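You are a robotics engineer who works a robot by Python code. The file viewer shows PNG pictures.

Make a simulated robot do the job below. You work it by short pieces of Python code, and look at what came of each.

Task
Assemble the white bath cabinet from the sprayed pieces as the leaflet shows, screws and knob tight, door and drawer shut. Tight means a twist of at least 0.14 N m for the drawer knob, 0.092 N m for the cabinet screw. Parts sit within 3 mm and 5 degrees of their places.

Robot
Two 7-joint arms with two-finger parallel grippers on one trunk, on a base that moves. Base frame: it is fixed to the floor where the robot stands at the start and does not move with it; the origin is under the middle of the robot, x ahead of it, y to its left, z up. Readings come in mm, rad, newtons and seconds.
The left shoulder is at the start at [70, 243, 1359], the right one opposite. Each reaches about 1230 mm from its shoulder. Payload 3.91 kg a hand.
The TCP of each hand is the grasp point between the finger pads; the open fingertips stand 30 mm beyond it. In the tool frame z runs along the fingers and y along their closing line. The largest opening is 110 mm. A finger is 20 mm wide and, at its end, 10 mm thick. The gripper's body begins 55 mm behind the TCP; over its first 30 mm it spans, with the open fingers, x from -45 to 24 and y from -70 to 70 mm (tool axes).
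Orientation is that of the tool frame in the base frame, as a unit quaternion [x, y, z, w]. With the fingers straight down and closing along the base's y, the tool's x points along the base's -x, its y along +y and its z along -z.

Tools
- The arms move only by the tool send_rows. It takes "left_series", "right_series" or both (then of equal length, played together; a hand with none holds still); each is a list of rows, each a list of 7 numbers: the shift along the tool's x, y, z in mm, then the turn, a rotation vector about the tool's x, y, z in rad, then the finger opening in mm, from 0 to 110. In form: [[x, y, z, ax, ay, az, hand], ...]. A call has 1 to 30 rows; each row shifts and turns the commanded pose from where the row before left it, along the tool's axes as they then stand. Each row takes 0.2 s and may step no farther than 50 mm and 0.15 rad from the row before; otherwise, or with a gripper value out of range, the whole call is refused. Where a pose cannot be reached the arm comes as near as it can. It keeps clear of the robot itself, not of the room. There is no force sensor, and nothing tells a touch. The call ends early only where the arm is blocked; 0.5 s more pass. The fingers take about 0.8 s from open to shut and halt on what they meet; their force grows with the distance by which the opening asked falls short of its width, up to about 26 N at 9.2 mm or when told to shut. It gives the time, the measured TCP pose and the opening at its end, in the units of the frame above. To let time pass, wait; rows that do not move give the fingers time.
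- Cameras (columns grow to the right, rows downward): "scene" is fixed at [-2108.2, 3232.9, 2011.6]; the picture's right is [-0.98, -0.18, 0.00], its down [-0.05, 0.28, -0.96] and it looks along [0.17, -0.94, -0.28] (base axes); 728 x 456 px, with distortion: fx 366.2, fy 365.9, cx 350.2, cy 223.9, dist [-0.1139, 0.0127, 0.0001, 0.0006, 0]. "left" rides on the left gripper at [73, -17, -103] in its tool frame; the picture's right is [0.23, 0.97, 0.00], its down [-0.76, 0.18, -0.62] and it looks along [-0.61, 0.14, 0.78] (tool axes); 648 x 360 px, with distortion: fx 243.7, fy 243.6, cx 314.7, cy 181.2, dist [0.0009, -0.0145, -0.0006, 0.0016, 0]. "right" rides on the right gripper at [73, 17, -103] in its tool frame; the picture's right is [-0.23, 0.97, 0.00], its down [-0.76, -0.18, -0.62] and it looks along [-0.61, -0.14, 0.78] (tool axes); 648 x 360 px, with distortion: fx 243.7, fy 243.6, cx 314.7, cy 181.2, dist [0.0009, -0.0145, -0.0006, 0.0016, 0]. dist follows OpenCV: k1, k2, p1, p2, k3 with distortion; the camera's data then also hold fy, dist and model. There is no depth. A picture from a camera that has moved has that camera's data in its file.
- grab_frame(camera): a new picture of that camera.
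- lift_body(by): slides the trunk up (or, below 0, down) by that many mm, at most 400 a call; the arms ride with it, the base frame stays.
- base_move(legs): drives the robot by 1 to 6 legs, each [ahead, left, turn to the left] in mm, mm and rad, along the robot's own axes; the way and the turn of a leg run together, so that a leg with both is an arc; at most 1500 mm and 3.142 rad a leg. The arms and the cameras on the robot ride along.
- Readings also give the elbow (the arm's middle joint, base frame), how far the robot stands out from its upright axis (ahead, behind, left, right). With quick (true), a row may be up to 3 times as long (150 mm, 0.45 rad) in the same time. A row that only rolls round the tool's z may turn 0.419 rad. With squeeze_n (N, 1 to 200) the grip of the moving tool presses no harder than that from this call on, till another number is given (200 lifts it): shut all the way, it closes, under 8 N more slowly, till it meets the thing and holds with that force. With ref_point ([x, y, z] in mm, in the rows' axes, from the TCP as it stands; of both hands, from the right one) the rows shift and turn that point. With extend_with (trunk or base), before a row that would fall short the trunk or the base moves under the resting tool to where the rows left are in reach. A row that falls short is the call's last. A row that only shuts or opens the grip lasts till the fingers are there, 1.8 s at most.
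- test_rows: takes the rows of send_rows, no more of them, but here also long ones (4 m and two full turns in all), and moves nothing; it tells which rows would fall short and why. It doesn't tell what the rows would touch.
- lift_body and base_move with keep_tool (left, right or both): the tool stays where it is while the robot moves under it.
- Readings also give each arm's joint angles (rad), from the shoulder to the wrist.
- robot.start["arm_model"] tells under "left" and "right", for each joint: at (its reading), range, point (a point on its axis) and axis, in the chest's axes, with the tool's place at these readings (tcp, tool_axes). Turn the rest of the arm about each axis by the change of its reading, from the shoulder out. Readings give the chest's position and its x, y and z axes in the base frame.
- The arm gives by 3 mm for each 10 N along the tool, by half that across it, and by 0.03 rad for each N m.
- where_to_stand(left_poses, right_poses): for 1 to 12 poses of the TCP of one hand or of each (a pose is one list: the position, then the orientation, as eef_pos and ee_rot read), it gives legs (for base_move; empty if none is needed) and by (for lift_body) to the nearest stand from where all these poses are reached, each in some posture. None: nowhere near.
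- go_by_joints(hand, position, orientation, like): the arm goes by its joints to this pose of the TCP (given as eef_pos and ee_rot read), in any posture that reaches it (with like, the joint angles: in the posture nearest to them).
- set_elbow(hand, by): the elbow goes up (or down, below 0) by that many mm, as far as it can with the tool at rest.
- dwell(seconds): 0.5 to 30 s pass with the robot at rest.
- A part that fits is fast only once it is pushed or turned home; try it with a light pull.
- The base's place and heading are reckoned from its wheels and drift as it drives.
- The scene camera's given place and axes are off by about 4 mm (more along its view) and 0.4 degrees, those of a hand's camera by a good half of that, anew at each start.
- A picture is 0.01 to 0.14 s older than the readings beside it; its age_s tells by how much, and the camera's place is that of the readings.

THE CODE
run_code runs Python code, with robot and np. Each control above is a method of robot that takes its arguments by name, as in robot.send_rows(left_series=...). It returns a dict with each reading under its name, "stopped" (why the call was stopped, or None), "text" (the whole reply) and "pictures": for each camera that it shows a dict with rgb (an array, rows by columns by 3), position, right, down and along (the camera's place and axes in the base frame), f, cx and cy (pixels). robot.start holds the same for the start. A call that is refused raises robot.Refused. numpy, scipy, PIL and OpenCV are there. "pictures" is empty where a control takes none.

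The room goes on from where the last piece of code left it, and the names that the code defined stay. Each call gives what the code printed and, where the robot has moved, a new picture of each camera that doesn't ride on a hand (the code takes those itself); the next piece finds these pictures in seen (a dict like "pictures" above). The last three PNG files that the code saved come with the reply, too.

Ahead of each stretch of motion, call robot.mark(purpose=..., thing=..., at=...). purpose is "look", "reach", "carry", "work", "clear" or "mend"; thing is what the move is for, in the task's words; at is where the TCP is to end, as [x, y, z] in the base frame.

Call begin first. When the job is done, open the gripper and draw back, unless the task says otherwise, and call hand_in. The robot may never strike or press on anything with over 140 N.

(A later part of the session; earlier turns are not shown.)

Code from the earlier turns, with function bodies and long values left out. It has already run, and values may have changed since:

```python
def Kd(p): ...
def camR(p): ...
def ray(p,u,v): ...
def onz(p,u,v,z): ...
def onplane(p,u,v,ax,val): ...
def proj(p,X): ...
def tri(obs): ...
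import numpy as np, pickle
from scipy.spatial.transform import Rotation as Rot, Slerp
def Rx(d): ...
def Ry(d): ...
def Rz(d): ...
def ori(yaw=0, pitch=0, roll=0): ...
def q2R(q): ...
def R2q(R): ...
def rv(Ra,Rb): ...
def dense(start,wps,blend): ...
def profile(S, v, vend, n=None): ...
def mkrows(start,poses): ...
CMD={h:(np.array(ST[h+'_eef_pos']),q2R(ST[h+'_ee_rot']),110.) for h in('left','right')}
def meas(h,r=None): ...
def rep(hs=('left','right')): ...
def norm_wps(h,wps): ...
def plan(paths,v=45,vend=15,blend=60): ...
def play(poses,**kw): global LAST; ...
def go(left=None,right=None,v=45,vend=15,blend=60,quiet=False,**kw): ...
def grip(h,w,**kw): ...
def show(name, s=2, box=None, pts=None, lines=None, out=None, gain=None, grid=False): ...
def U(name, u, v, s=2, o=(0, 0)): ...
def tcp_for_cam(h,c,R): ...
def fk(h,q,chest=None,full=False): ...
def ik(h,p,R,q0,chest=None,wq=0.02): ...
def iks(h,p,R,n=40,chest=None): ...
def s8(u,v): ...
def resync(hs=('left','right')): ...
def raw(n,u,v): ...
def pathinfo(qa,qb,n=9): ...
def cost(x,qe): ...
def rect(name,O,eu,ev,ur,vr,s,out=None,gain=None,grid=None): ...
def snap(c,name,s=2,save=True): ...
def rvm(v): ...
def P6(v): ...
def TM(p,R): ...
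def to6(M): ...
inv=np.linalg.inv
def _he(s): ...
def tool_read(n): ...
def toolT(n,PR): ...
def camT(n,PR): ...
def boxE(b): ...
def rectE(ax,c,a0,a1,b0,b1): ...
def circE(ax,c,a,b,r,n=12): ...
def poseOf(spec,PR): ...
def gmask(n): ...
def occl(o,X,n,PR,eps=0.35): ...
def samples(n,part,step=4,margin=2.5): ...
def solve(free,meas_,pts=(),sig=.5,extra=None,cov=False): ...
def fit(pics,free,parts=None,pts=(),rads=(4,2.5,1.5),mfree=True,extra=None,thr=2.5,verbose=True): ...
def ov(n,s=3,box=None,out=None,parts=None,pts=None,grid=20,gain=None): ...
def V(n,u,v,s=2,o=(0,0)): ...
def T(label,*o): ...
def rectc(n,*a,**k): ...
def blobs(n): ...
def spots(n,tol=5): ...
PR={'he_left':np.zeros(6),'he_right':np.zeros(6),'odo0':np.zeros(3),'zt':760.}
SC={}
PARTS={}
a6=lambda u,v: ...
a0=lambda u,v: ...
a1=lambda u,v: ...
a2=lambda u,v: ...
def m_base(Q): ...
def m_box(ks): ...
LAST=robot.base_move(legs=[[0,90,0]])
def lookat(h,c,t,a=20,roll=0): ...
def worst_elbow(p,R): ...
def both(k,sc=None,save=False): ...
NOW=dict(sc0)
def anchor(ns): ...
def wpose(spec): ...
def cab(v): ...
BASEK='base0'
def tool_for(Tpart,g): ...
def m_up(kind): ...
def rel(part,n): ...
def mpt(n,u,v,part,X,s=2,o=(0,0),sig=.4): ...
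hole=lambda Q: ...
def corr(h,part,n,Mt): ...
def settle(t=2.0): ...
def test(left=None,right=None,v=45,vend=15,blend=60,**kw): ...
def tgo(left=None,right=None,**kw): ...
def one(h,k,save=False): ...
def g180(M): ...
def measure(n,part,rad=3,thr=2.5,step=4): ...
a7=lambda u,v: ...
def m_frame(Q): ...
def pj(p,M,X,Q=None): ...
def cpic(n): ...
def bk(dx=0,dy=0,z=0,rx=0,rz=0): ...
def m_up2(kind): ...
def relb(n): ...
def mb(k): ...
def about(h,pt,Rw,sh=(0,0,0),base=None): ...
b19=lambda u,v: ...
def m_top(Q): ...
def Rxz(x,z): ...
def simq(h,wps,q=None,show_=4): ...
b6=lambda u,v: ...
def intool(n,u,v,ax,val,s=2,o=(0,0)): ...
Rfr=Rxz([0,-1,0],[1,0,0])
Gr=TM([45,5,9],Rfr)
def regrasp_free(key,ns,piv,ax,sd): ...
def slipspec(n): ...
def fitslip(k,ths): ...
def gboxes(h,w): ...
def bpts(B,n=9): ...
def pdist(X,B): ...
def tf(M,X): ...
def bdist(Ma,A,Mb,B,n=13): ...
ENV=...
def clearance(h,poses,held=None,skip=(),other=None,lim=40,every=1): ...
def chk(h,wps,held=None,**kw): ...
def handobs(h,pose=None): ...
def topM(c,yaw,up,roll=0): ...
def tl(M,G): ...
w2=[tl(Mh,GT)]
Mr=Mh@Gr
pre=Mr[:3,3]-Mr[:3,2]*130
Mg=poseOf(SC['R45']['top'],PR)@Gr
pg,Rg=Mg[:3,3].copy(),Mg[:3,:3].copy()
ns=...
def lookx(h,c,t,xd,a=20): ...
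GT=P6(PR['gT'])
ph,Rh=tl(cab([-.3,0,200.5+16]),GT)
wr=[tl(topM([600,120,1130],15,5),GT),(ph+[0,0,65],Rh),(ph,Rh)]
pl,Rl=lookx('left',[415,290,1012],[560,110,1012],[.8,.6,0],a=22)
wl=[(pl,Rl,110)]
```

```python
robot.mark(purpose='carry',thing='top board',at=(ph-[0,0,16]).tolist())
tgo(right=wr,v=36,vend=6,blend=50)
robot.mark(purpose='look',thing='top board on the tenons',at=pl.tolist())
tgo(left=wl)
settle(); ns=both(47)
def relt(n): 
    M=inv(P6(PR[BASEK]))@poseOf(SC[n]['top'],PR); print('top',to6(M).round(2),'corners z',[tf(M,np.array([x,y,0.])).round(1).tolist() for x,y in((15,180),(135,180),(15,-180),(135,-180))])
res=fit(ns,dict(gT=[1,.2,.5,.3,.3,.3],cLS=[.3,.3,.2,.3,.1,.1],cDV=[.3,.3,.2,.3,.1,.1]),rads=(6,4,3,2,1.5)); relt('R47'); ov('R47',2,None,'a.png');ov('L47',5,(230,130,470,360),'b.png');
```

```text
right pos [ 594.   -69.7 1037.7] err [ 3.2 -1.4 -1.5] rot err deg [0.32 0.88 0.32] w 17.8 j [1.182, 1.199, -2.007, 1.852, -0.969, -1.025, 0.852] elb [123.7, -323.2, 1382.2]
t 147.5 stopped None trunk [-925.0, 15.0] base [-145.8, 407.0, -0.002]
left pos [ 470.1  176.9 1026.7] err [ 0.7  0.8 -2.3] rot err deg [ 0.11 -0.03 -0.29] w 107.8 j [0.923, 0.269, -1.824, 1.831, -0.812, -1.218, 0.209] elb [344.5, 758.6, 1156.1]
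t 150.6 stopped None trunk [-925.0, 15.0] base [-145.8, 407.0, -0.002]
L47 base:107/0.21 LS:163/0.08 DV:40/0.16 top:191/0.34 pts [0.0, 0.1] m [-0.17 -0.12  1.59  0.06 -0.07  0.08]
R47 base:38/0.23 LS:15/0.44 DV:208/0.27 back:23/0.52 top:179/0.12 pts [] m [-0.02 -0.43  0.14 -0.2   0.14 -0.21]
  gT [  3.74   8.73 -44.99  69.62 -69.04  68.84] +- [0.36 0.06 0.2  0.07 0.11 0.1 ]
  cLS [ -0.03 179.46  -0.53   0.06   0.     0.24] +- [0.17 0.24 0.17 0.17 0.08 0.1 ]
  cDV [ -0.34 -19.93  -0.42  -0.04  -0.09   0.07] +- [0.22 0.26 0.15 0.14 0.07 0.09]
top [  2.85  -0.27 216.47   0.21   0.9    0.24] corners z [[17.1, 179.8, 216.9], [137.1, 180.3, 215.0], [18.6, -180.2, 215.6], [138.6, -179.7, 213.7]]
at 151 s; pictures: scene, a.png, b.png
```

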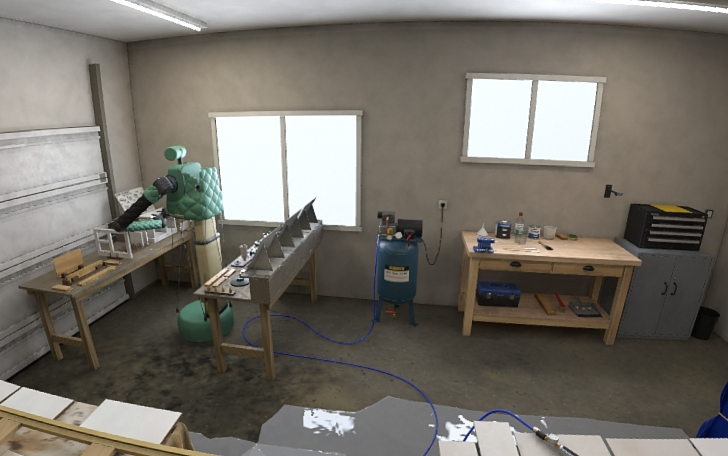

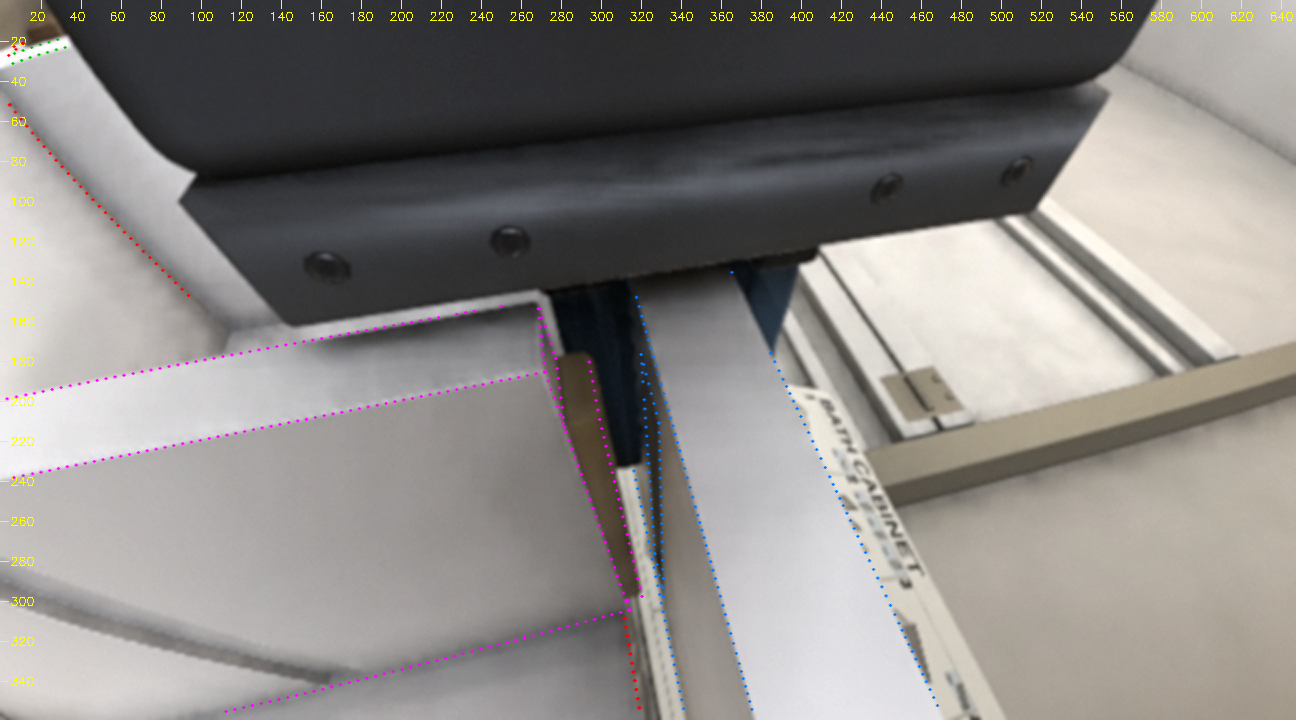

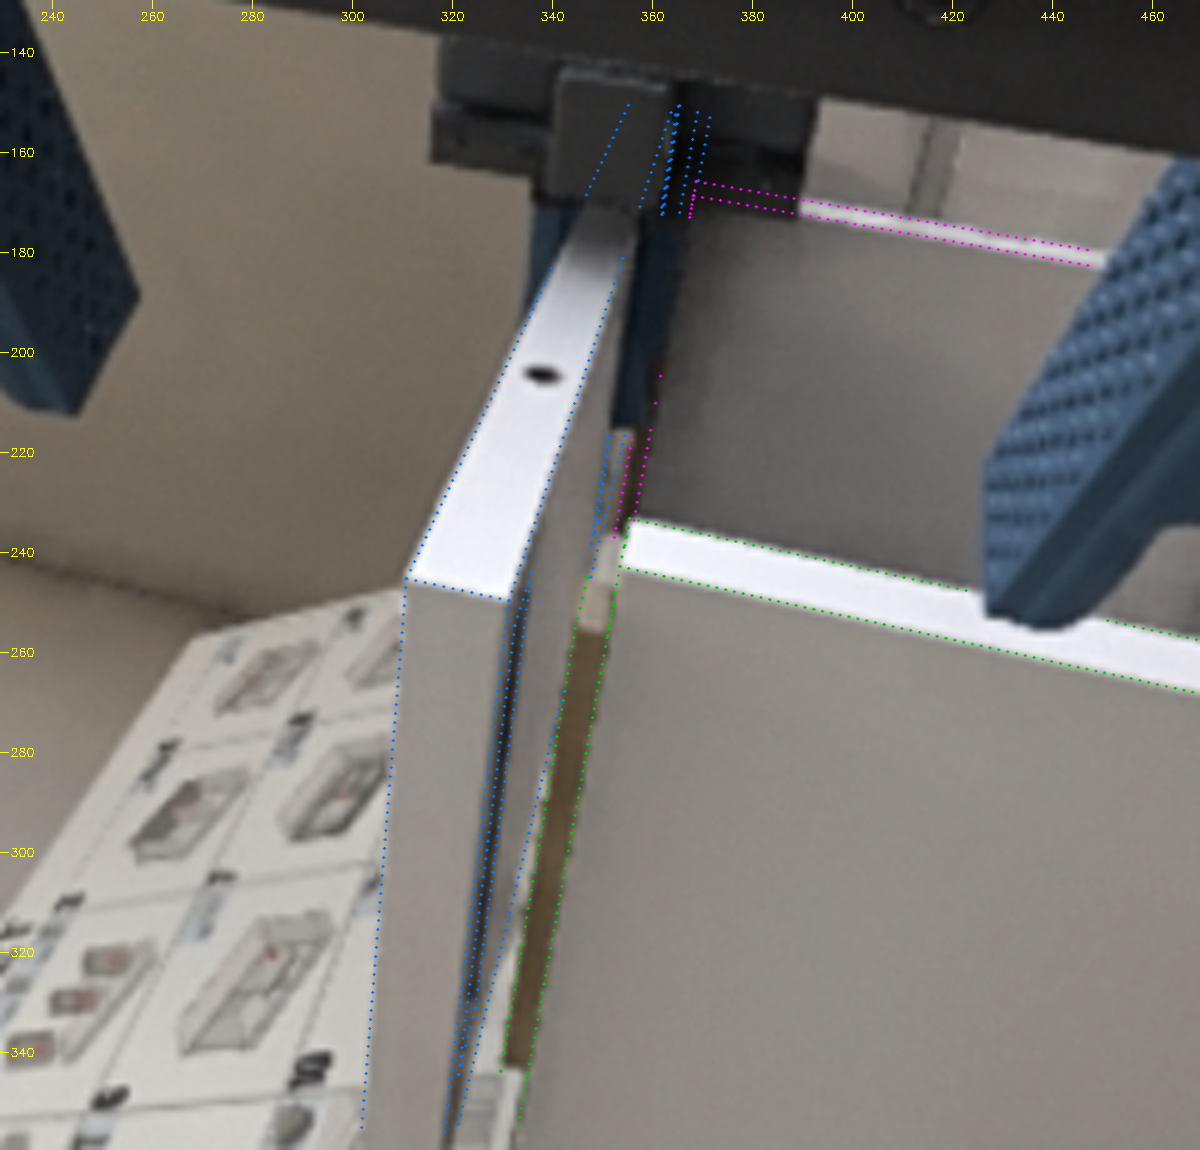

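```python
PR['tD']=170.;PR['m1']=135.4
p,R=corr('right','top','R47',cab([-.2,0,209]))
go(right=[(p,R)],v=4,vend=2)
def mt(k,show_=True):
    settle(); ns=both(k); fit(ns,dict(gT=[.3,.1,.3,.1,.1,.1],cLS=[.2,.2,.2,.3,.1,.1],cDV=[.2,.2,.2,.3,.1,.1]),rads=(6,4,3,2,1.5)); relt(ns[1]); ov(ns[0],5,(230,130,470,360),'b.png'); return ns
ns=mt(48)
```

```text
right pos [ 591.6  -69.2 1029.1] err [ 4.  -1.  -3.3] rot err deg [0.42 0.87 0.22] w 17.8 j [1.166, 1.192, -2.002, 1.852, -0.979, -1.056, 0.848] elb [129.1, -323.7, 1375.6]
t 151.9 stopped None trunk [-925.0, 15.0] base [-145.8, 407.0, -0.002]
L48 base:117/0.23 LS:147/0.13 DV:38/0.25 RS:1/0.98 top:174/0.35 pts [0.3, 0.3] m [ 0.52 -0.55  0.04 -0.25 -0.12 -0.03]
R48 base:38/0.23 LS:12/0.41 DV:226/0.18 back:19/0.27 top:164/0.15 pts [] m [ 0.6  -0.6   1.07 -0.11  0.24  0.11]
  gT [  3.57   8.69 -44.95  69.71 -68.9   68.84] +- [0.23 0.05 0.17 0.05 0.07 0.07]
  cLS [  0.17 179.34  -0.51   0.18  -0.01   0.26] +- [0.13 0.17 0.17 0.17 0.09 0.1 ]
  cDV [ -0.48 -19.86  -0.82   0.38  -0.08   0.13] +- [0.17 0.18 0.14 0.12 0.07 0.09]
top [  0.2   -0.83 208.51   0.37   0.03  -0.53] corners z [[16.9, 179.0, 209.7], [136.9, 177.9, 209.6], [13.5, -181.0, 207.3], [133.5, -182.1, 207.3]]
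at 152 s; pictures: scene, b.png
```

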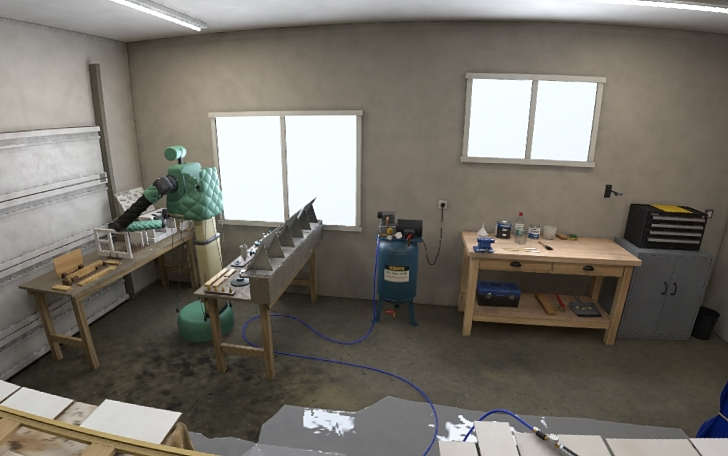

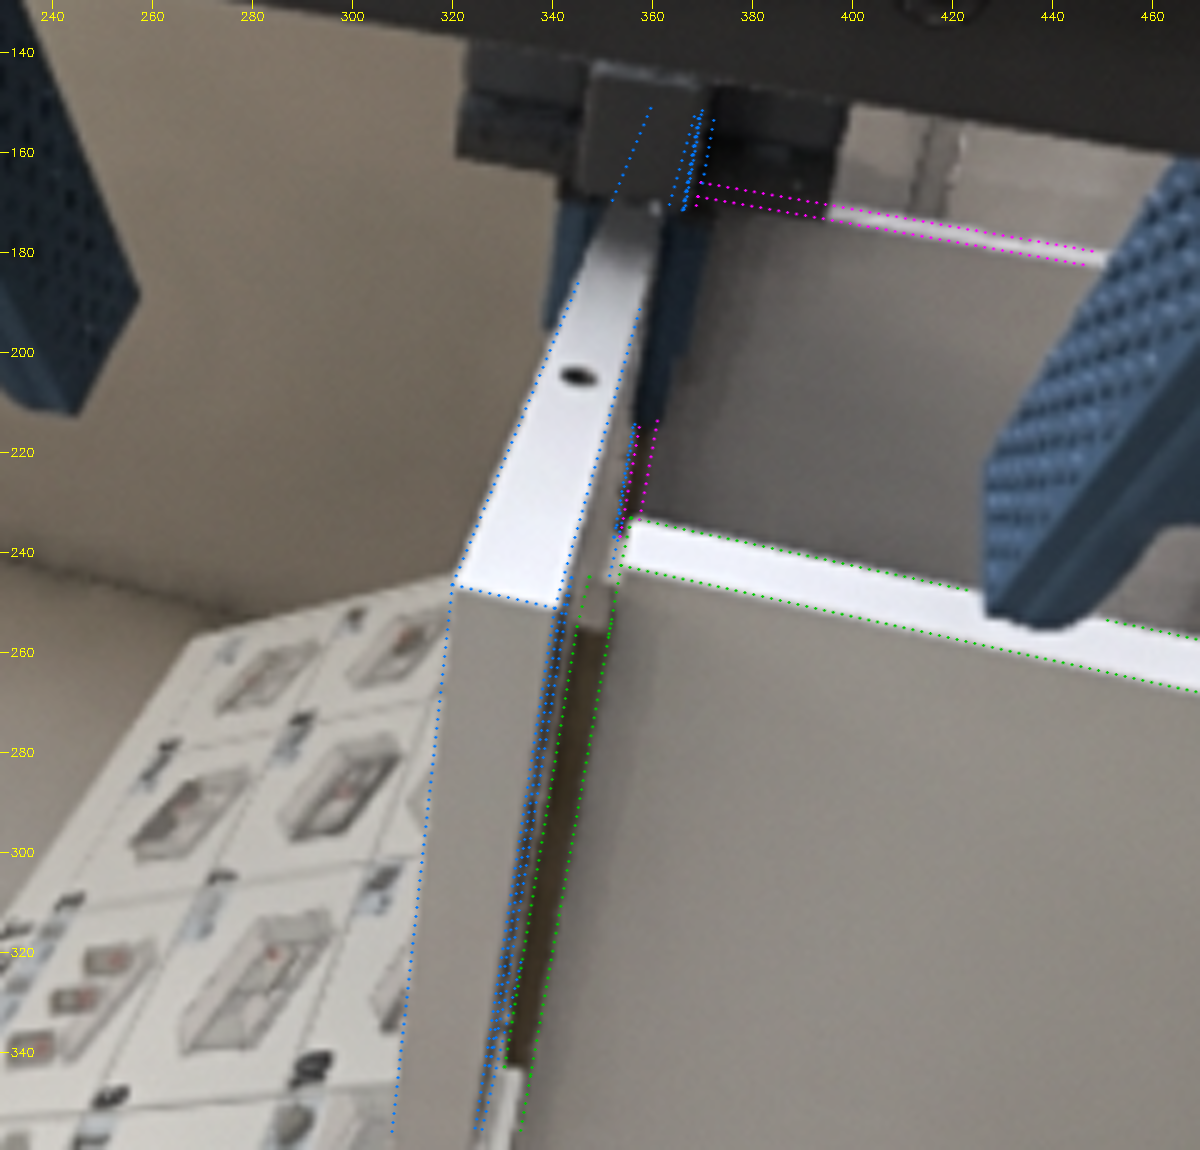

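```python
for n in('L47','L48','R47','R48'): print(n,to6(tool_read(n)).round(2))
def wrot(a,b): return np.degrees(Rot.from_matrix(a[:3,:3]@b[:3,:3].T).as_rotvec()).round(2),(a[:3,3]-b[:3,3]).round(2)
print('read L',wrot(tool_read('L48'),tool_read('L47')),'R',wrot(tool_read('R48'),tool_read('R47')))
PR['cLS']=np.array([-.2,179.5,-.45,0,0,.2]);PR['cDV']=np.array([-.3,-19.9,-.45,0,0,.05])
for n in('L47','L48','R47','R48'): PR['m_'+n]*=0
fit(['L47','R47','L48','R48'],dict(gT=[.5,.1,.3,.1,.1,.2],cLS=[.2,.2,.1,.1,.05,.05],cDV=[.2,.2,.1,.1,.05,.05]),rads=(4,3,2,1.5)); relt('R47');relt('R48')
print('fit L',wrot(toolT('L48',PR),toolT('L47',PR)),'R',wrot(toolT('R48',PR),toolT('R47',PR)))
ov('R48',3,(0,100,480,360),'a.png');ov('L48',3,(230,100,648,360),'b.png');
```

```text
L47 [ 469.44  176.82 1027.8    80.69   47.06   47.28]
L48 [ 469.44  177.03 1027.84   80.67   47.06   47.28]
R47 [ 593.8   -68.77 1038.02  -69.97   69.51  -67.96]
R48 [ 590.1   -69.42 1030.55  -69.29   69.23  -68.94]
read L (array([-0.01, -0.01,  0.  ]), array([0.01, 0.21, 0.03])) R (array([-0.24, -0.81, -0.57]), array([-3.7 , -0.65, -7.47]))
L47 base:107/0.21 LS:164/0.08 DV:39/0.19 top:194/0.34 pts [0.0, 0.1] m [-0.13  0.26  1.86  0.15 -0.09  0.11]
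R47 base:37/0.41 LS:15/0.36 DV:210/0.18 back:24/0.23 top:183/0.13 pts [] m [ 0.46 -0.25  0.28 -0.23  0.13 -0.14]
L48 base:117/0.23 LS:147/0.10 DV:38/0.30 RS:1/0.97 top:173/0.36 pts [0.4, 0.4] m [ 0.7  -0.48  0.25 -0.2  -0.11 -0.08]
R48 base:38/0.26 LS:12/0.42 DV:234/0.34 back:20/0.30 top:167/0.13 pts [] m [ 0.19 -0.75  1.01 -0.15  0.29  0.03]
  gT [  3.67   8.69 -44.96  69.72 -68.87  68.82] +- [0.23 0.04 0.14 0.04 0.06 0.06]
  cLS [  0.11 179.39  -0.47   0.03  -0.01   0.21] +- [0.11 0.16 0.09 0.08 0.04 0.05]
  cDV [ -0.42 -19.88  -0.59   0.13  -0.03   0.08] +- [0.15 0.17 0.08 0.07 0.04 0.05]
top [  3.02  -0.67 216.36   0.36   0.97   0.12] corners z [[17.7, 179.4, 217.2], [137.6, 179.6, 215.2], [18.4, -180.6, 215.0], [138.4, -180.4, 213.0]]
top [  0.12  -0.49 208.71   0.29   0.08  -0.61] corners z [[17.0, 179.3, 209.6], [137.0, 178.1, 209.4], [13.2, -180.6, 207.8], [133.2, -181.9, 207.6]]
fit L (array([-0.35, -0.22, -0.02]), array([-0.99,  1.72, -0.71])) R (array([-0.07, -0.89, -0.72]), array([-2.98, -0.38, -6.96]))
at 152 s; pictures: a.png, b.png
```

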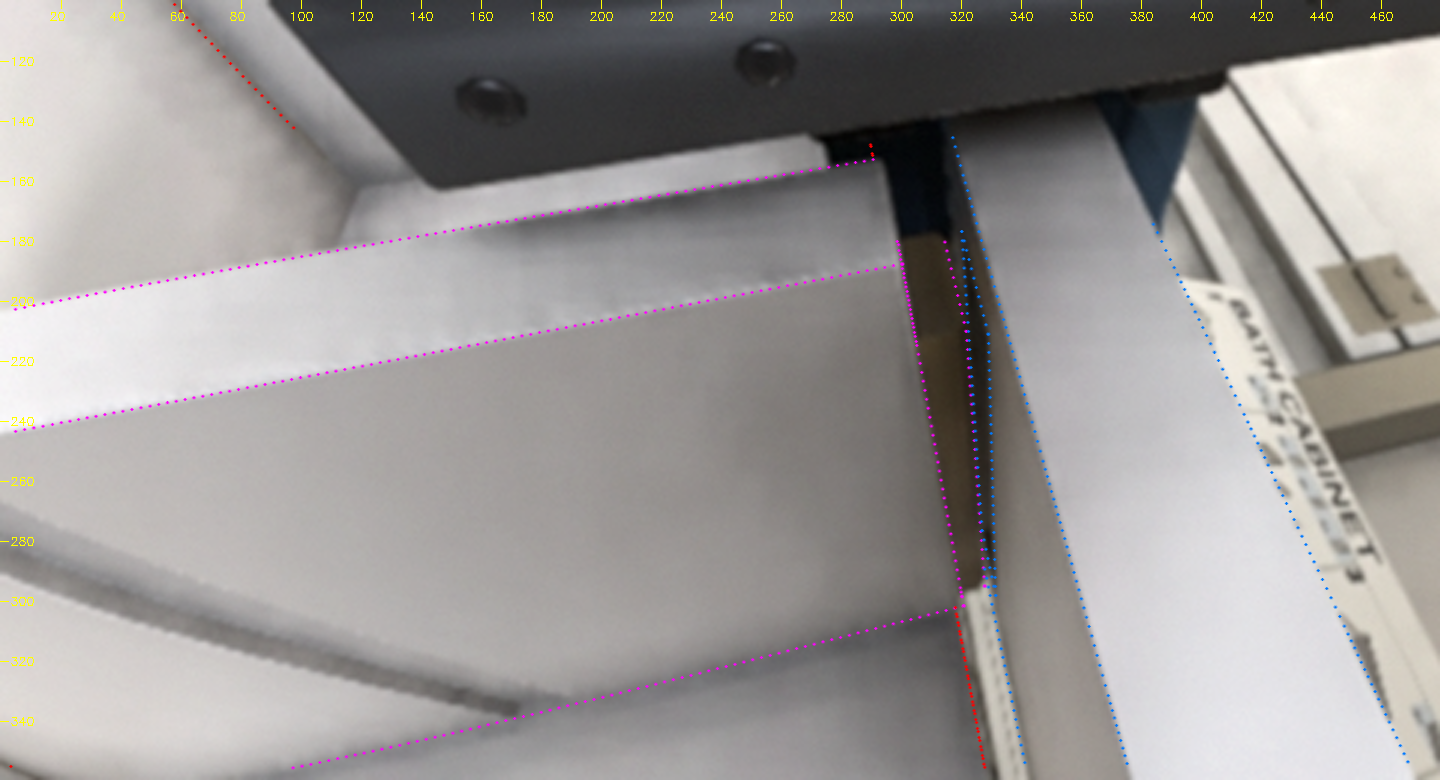

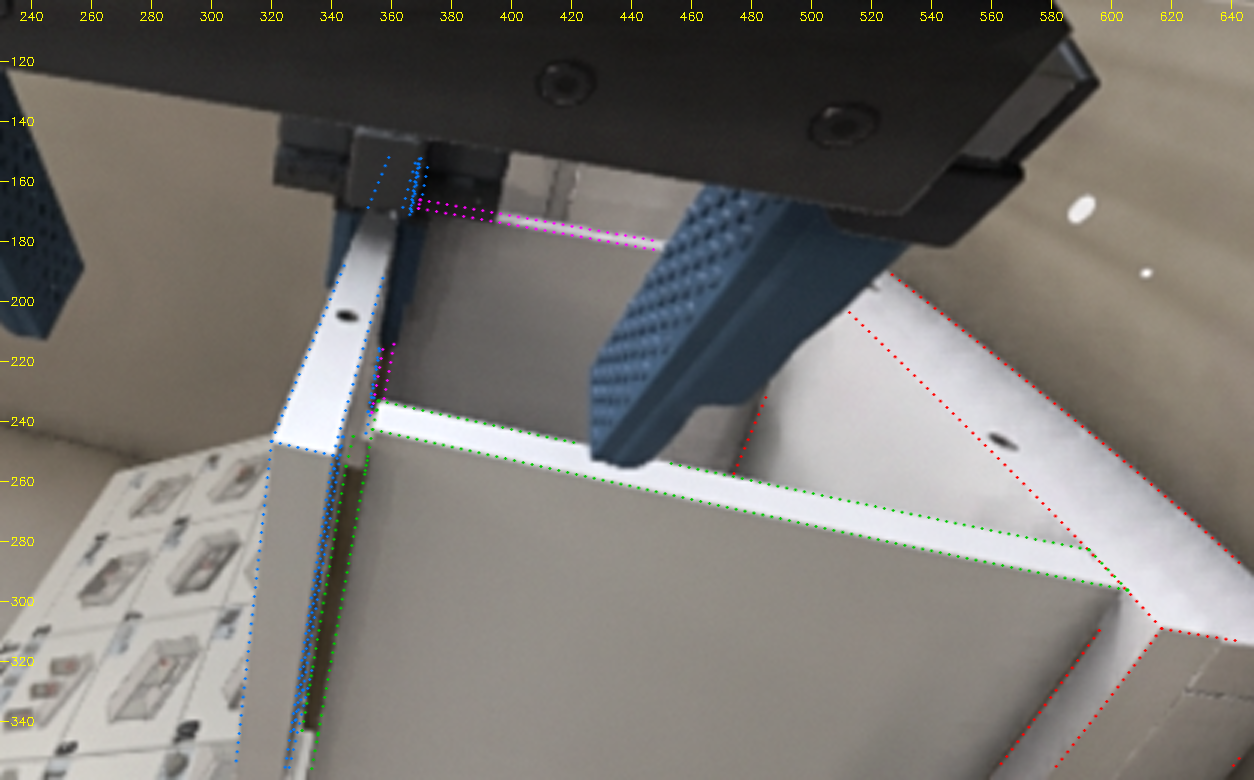

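```python
pt=(P6(PR['base0'])@[75,0,208,1])[:3]
go(right=[about('right',pt,Rz(.45)@Rx(-.25),[-.3,1.1,0])],v=2,vend=1)
def tie(a,b,sd=(.3,.3,.3,.03,.03,.03)): return lambda Q:(Q['m_'+a]-Q['m_'+b])/np.array(sd)
def mt(k,prev):
    settle(); ns=both(k); PR['m_'+ns[0]]=PR['m_L%s'%prev].copy()
    fit(ns+['L47','R47'],dict(gT=[.3,.1,.3,.1,.1,.1]),rads=(5,3,2,1.5),extra=tie(ns[0],'L47')); relt(ns[1]); ov(ns[0],5,(230,130,470,360),'b.png'); print('read',wrot(tool_read(ns[1]),tool_read('R%s'%prev))); return ns
ns=mt(49,48)
```

```text
right pos [ 590.4  -67.8 1030.9] err [ 3.1 -0.5 -1.5] rot err deg [0.43 0.76 0.34] w 17.8 j [1.178, 1.19, -2.021, 1.85, -0.986, -1.058, 0.852] elb [132.7, -323.3, 1375.0]
t 153.0 stopped None trunk [-925.0, 15.0] base [-145.8, 407.0, -0.002]
L49 base:116/0.23 LS:146/0.09 DV:37/0.14 top:159/0.42 pts [0.2, 0.1] m [ 0.15 -0.    1.28  0.01 -0.1   0.04]
R49 base:39/0.20 LS:14/0.32 DV:218/0.29 back:19/0.32 top:157/0.11 pts [] m [-0.22 -0.43  1.91 -0.18  0.32 -0.01]
L47 base:107/0.24 LS:163/0.09 DV:37/0.14 top:193/0.37 pts [0.1, 0.1] m [ 0.08 -0.12  1.4   0.02 -0.1   0.05]
R47 base:37/0.41 LS:15/0.38 DV:210/0.18 back:24/0.23 top:182/0.12 pts [] m [ 0.45 -0.25  0.28 -0.23  0.14 -0.14]
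  gT [  3.7    8.69 -44.95  69.71 -68.89  68.82] +- [0.19 0.04 0.12 0.04 0.06 0.05]
top [ -0.53   0.59 208.54  -0.06   0.11  -0.02] corners z [[14.5, 180.6, 208.3], [134.5, 180.5, 208.1], [14.4, -179.4, 208.7], [134.4, -179.5, 208.5]]
read (array([-0.29,  0.01,  0.61]), array([-1.59,  1.18,  0.11]))
at 153 s; pictures: scene, b.png
```

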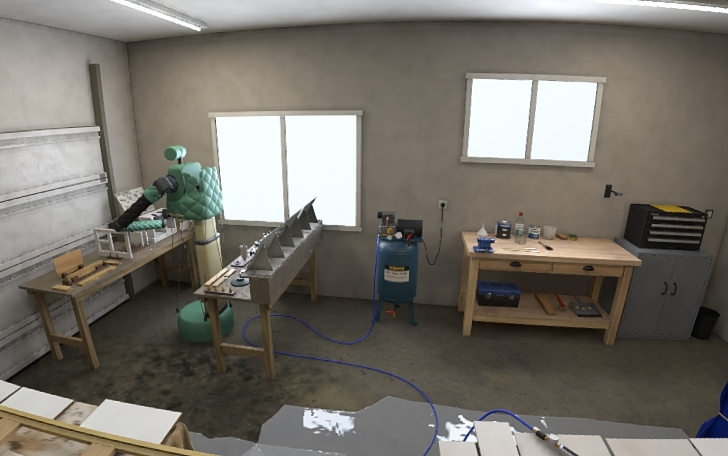

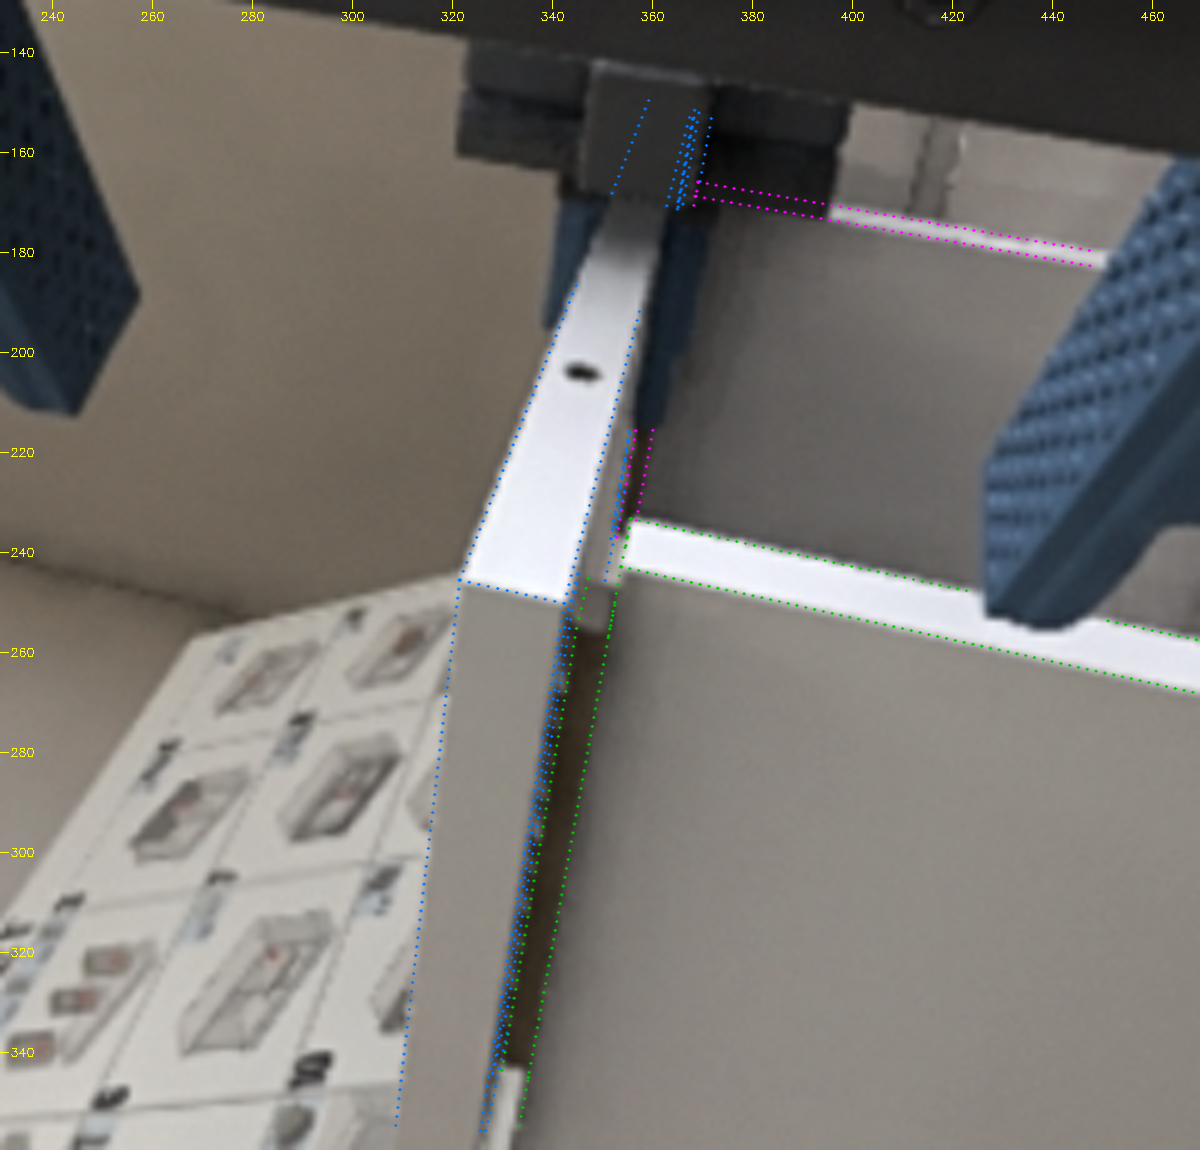

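```python
p,R,_=CMD['right']
robot.mark(purpose='work',thing='top board',at=(p-[0,0,8]).tolist())
play({'right':[(p+[.2,-.3,-d],R,0) for d in (1.2,2.5,4,6,8,9.5)]});rep(['right'])
ns=mt(50,49); ov('R50',3,(0,100,480,360),'a.png');
```

```text
right pos [ 590.6  -68.4 1021.6] err [ 3.1 -0.8 -1.3] rot err deg [0.55 0.76 0.23] w 17.8 j [1.164, 1.18, -2.019, 1.834, -0.995, -1.063, 0.866] elb [127.4, -325.2, 1373.0]
t 154.6 stopped None trunk [-925.0, 15.0] base [-145.8, 407.0, -0.002]
L50 base:116/0.23 LS:118/0.13 DV:30/0.13 top:103/0.15 pts [0.1, 0.1] m [ 0.05 -0.1   1.48  0.04 -0.11  0.07]
R50 base:44/0.38 LS:9/0.19 DV:199/0.22 top:137/0.32 pts [] m [-0.09 -0.93  0.8  -0.19  0.33 -0.17]
L47 base:107/0.23 LS:163/0.09 DV:38/0.15 top:192/0.34 pts [0.0, 0.1] m [ 0.   -0.08  1.57  0.05 -0.11  0.07]
R47 base:37/0.38 LS:15/0.38 DV:212/0.20 back:21/0.37 top:181/0.12 pts [] m [ 0.71 -0.32  0.04 -0.2   0.17 -0.12]
  gT [  3.73   8.7  -44.8   69.7  -68.84  68.76] +- [0.21 0.04 0.13 0.04 0.06 0.05]
top [ -1.13  -0.5  200.52  -0.08  -0.04  -0.15] corners z [[14.4, 179.5, 200.3], [134.4, 179.1, 200.3], [13.4, -180.5, 200.8], [133.4, -180.9, 200.9]]
read (array([ 0.16, -0.18, -0.07]), array([ 0.34, -0.98, -8.38]))
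at 155 s; pictures: scene, b.png, a.png
```

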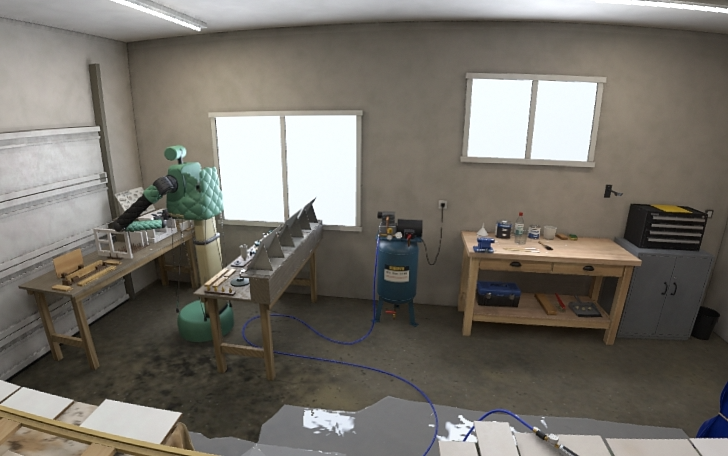

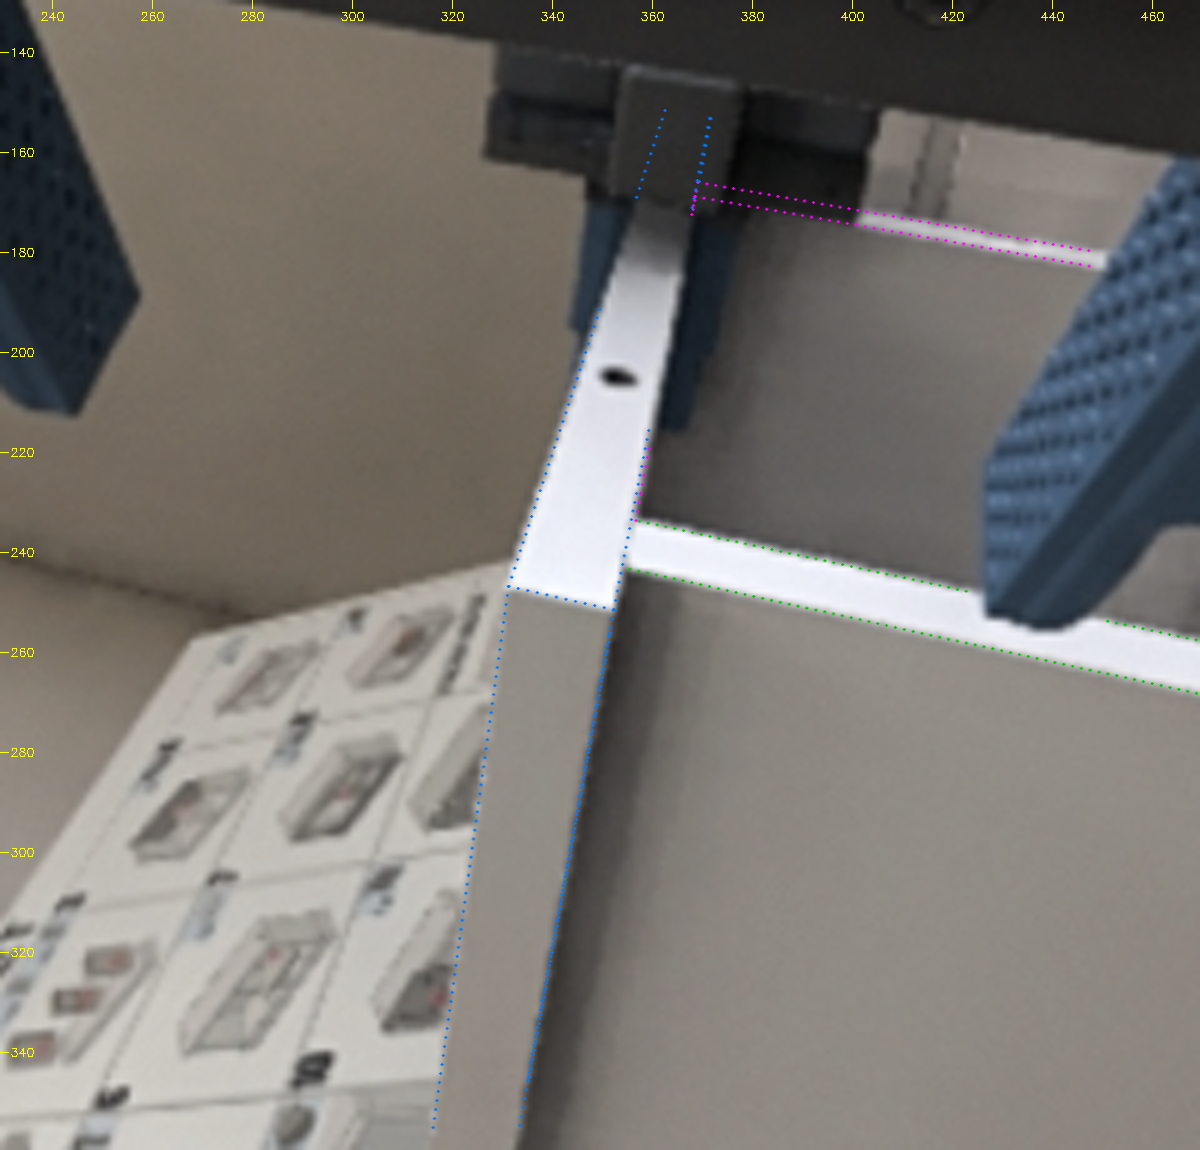

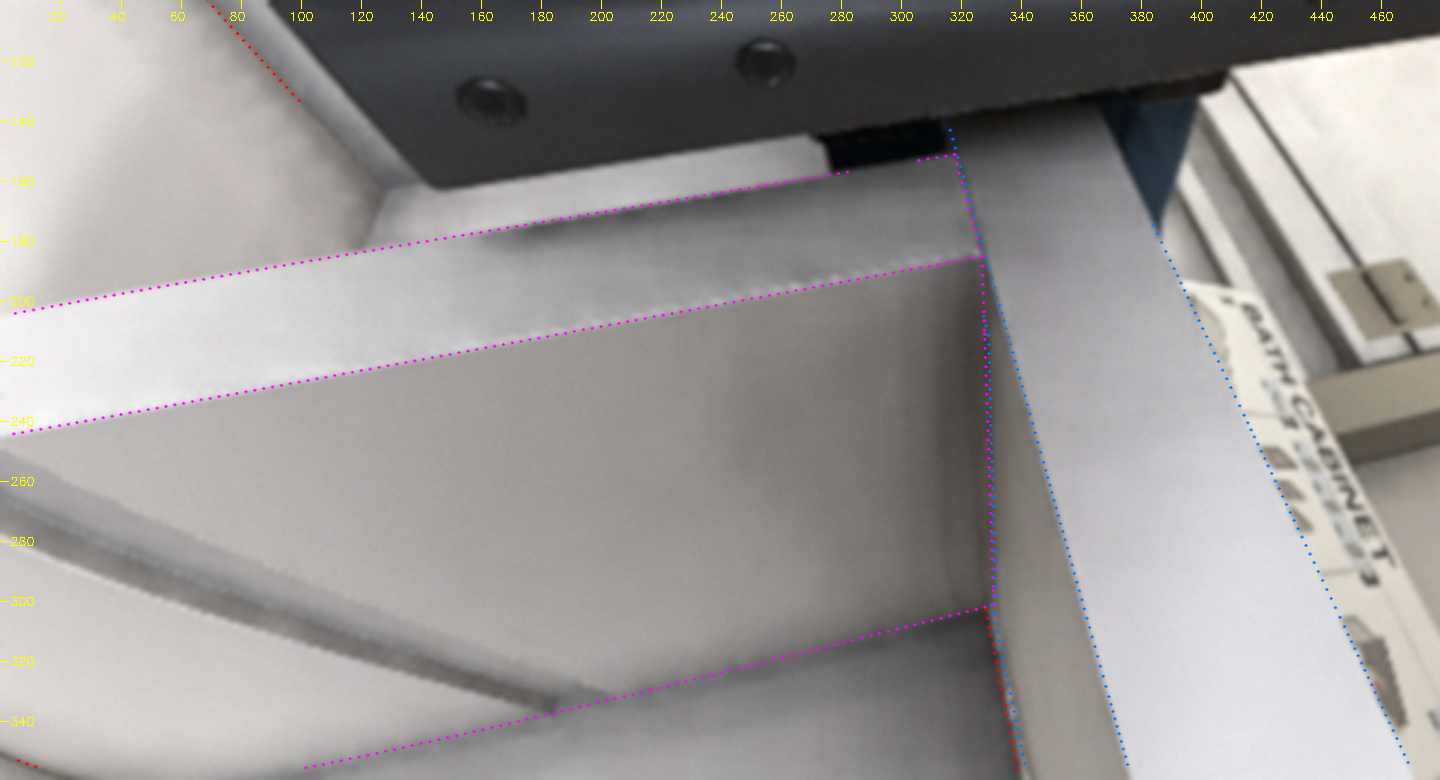

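```python
c6=lambda u,v:('R6',u,v,5,(340,120))
s1=T('screw1',c6(463,912),('R7',995,608));s2=T('screw2',c6(624,913),('R7',1058,608));kn=T('knob top',c6(858,905),('R7',1148,603))
T('holder FL',c6(352,833),('R7',950,577));T('holder NL',c6(371,997),('R7',964,641))
T('drawer front TL',c6(388,640),('R7',985,500));T('drawer front TR',c6(962,637),('R7',1194,498));T('stud',c6(601,702),('R7',1049,526));T('drawer back R',('R7',1063,298),('R21',919,417),('R2',980,521))
p,R,_=CMD['right']
play({'right':[(p-[0,0,d],R,0) for d in (1.5,3,3,.5)]+[(p,R,40),(p,R,40)]})
PR['cTP']=np.array([-.4,-.2,200.4,0,0,0]); NOW['top']=('on','base0','cTP')
ENV['drawer']=(np.eye(4),[[520,690,-440,-305,761,850]])
pr=np.array([s1[0],s1[1],s1[2]+95]); Rr=ori(0,0)
wr=[(p-[115,0,0],R,45),([450,-200,1000],Rfr@Rot.from_rotvec(rv(Rfr,Rr)*.55).as_matrix(),40),(pr+[0,0,40],Rr,30),(pr,Rr,30)]
chk('right',wr); q=simq('right',wr,show_=5); print(worst_elbow(pr,Rr),worst_elbow(*wr[1][:2]),worst_elbow(*wr[0][:2]))
```

```text
screw1 [ 455.8 -340.3  774.2] [(-0.0, -0.0), (0.0, 0.0)]
screw2 [ 455.1 -382.5  779.6] [(-0.0, -0.1), (0.0, 0.1)]
knob top [ 456.2 -441.   791.2] [(0.0, 0.0), (-0.0, -0.0)]
holder FL [ 475.5 -311.6  777. ] [(0.0, 0.0), (-0.0, -0.0)]
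holder NL [ 435.9 -311.   776.1] [(0.0, 0.1), (-0.0, -0.1)]
drawer front TL [ 512.  -302.3  850.3] [(0.0, 0.5), (-0.1, -0.5)]
drawer front TR [ 515.1 -452.8  842.7] [(0.0, 0.3), (-0.1, -0.3)]
stud [ 505.9 -376.7  803.4] [(-0.0, -0.1), (0.0, 0.1)]
drawer back R [ 682.  -437.6  830.4] [(-0.4, -0.3), (1.7, -0.1), (-0.8, 0.2)]
right 21 {('fingers', 'DV'): (np.float64(7.4), 0), ('fingers', 'top'): (np.float64(10.7), 0), ('body', 'DV'): (np.float64(31.3), 0), ('body', 'top'): (np.float64(32.1), 0)}
0 [ 570.  -68. 1023.] [ 1.15  1.18 -2.02  1.85 -1.   -1.09  0.85] 0.0 [ 129. -332. 1364.]
5 [ 465. -114. 1015.] [ 1.13  1.35 -2.03  2.06 -0.69 -1.11  0.86] 0.0 [  48. -365. 1396.]
10 [ 452. -188. 1002.] [ 1.23  1.44 -1.98  2.05  0.07 -0.94  0.77] 0.0 [  12. -376. 1427.]
15 [ 453. -280.  948.] [ 1.3   1.42 -1.96  1.77  0.96 -0.82  0.45] 0.0 [  28. -373. 1430.]
20 [ 456. -340.  869.] [ 1.2   1.29 -1.95  1.41  1.57 -0.83  0.14] 0.0 [  86. -354. 1396.]
(-355, 842) (-377, 611) (-357, 626)
at 157 s; pictures: scene
```

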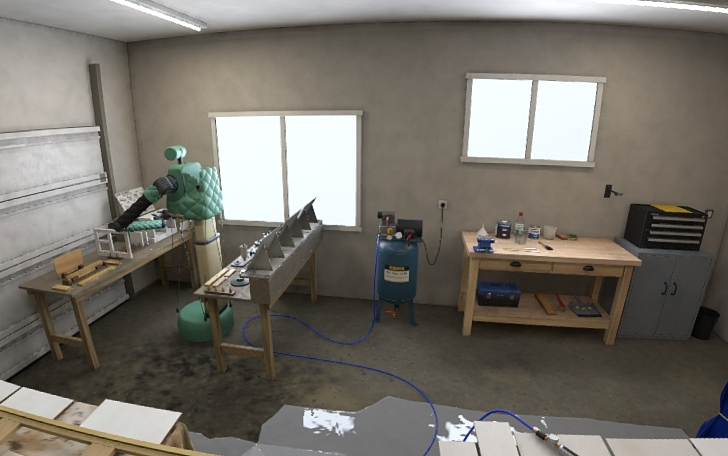

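```python
pr=np.array([456,-338,875.])
wr=[(p-[110,0,0],R,45),([465,-215,985],wr[1][1],40),(pr+[0,0,40],Rr,30),(pr,Rr,30)]
robot.mark(purpose='reach',thing='cabinet screw',at=pr.tolist())
tgo(right=wr,blend=40); settle()
n=one('right',51,True); res=fit([n],{}); print(LAST['stands out'])
show(n,6,(240,160,480,330),out='a.png',grid=20)
```

```text
right pos [ 459.2 -336.9  872.1] err [ 3.2  1.1 -2.9] rot err deg [ 0.46 -0.23  0.23] w 30.2 j [1.222, 1.304, -1.97, 1.426, 1.585, -0.815, 0.127] elb [79.2, -343.9, 1408.9]
t 161.6 stopped None trunk [-925.0, 15.0] base [-145.8, 407.0, -0.002]
R51 base:133/0.34 DV:15/0.14 RS:8/0.30 pts [0.1, 0.2, 0.3] m [-0.07  1.11  0.72  0.   -0.14 -0.07]
[669.0, 270.0, 423.0, 842.0]
at 162 s; pictures: scene, R51.png, a.png
```

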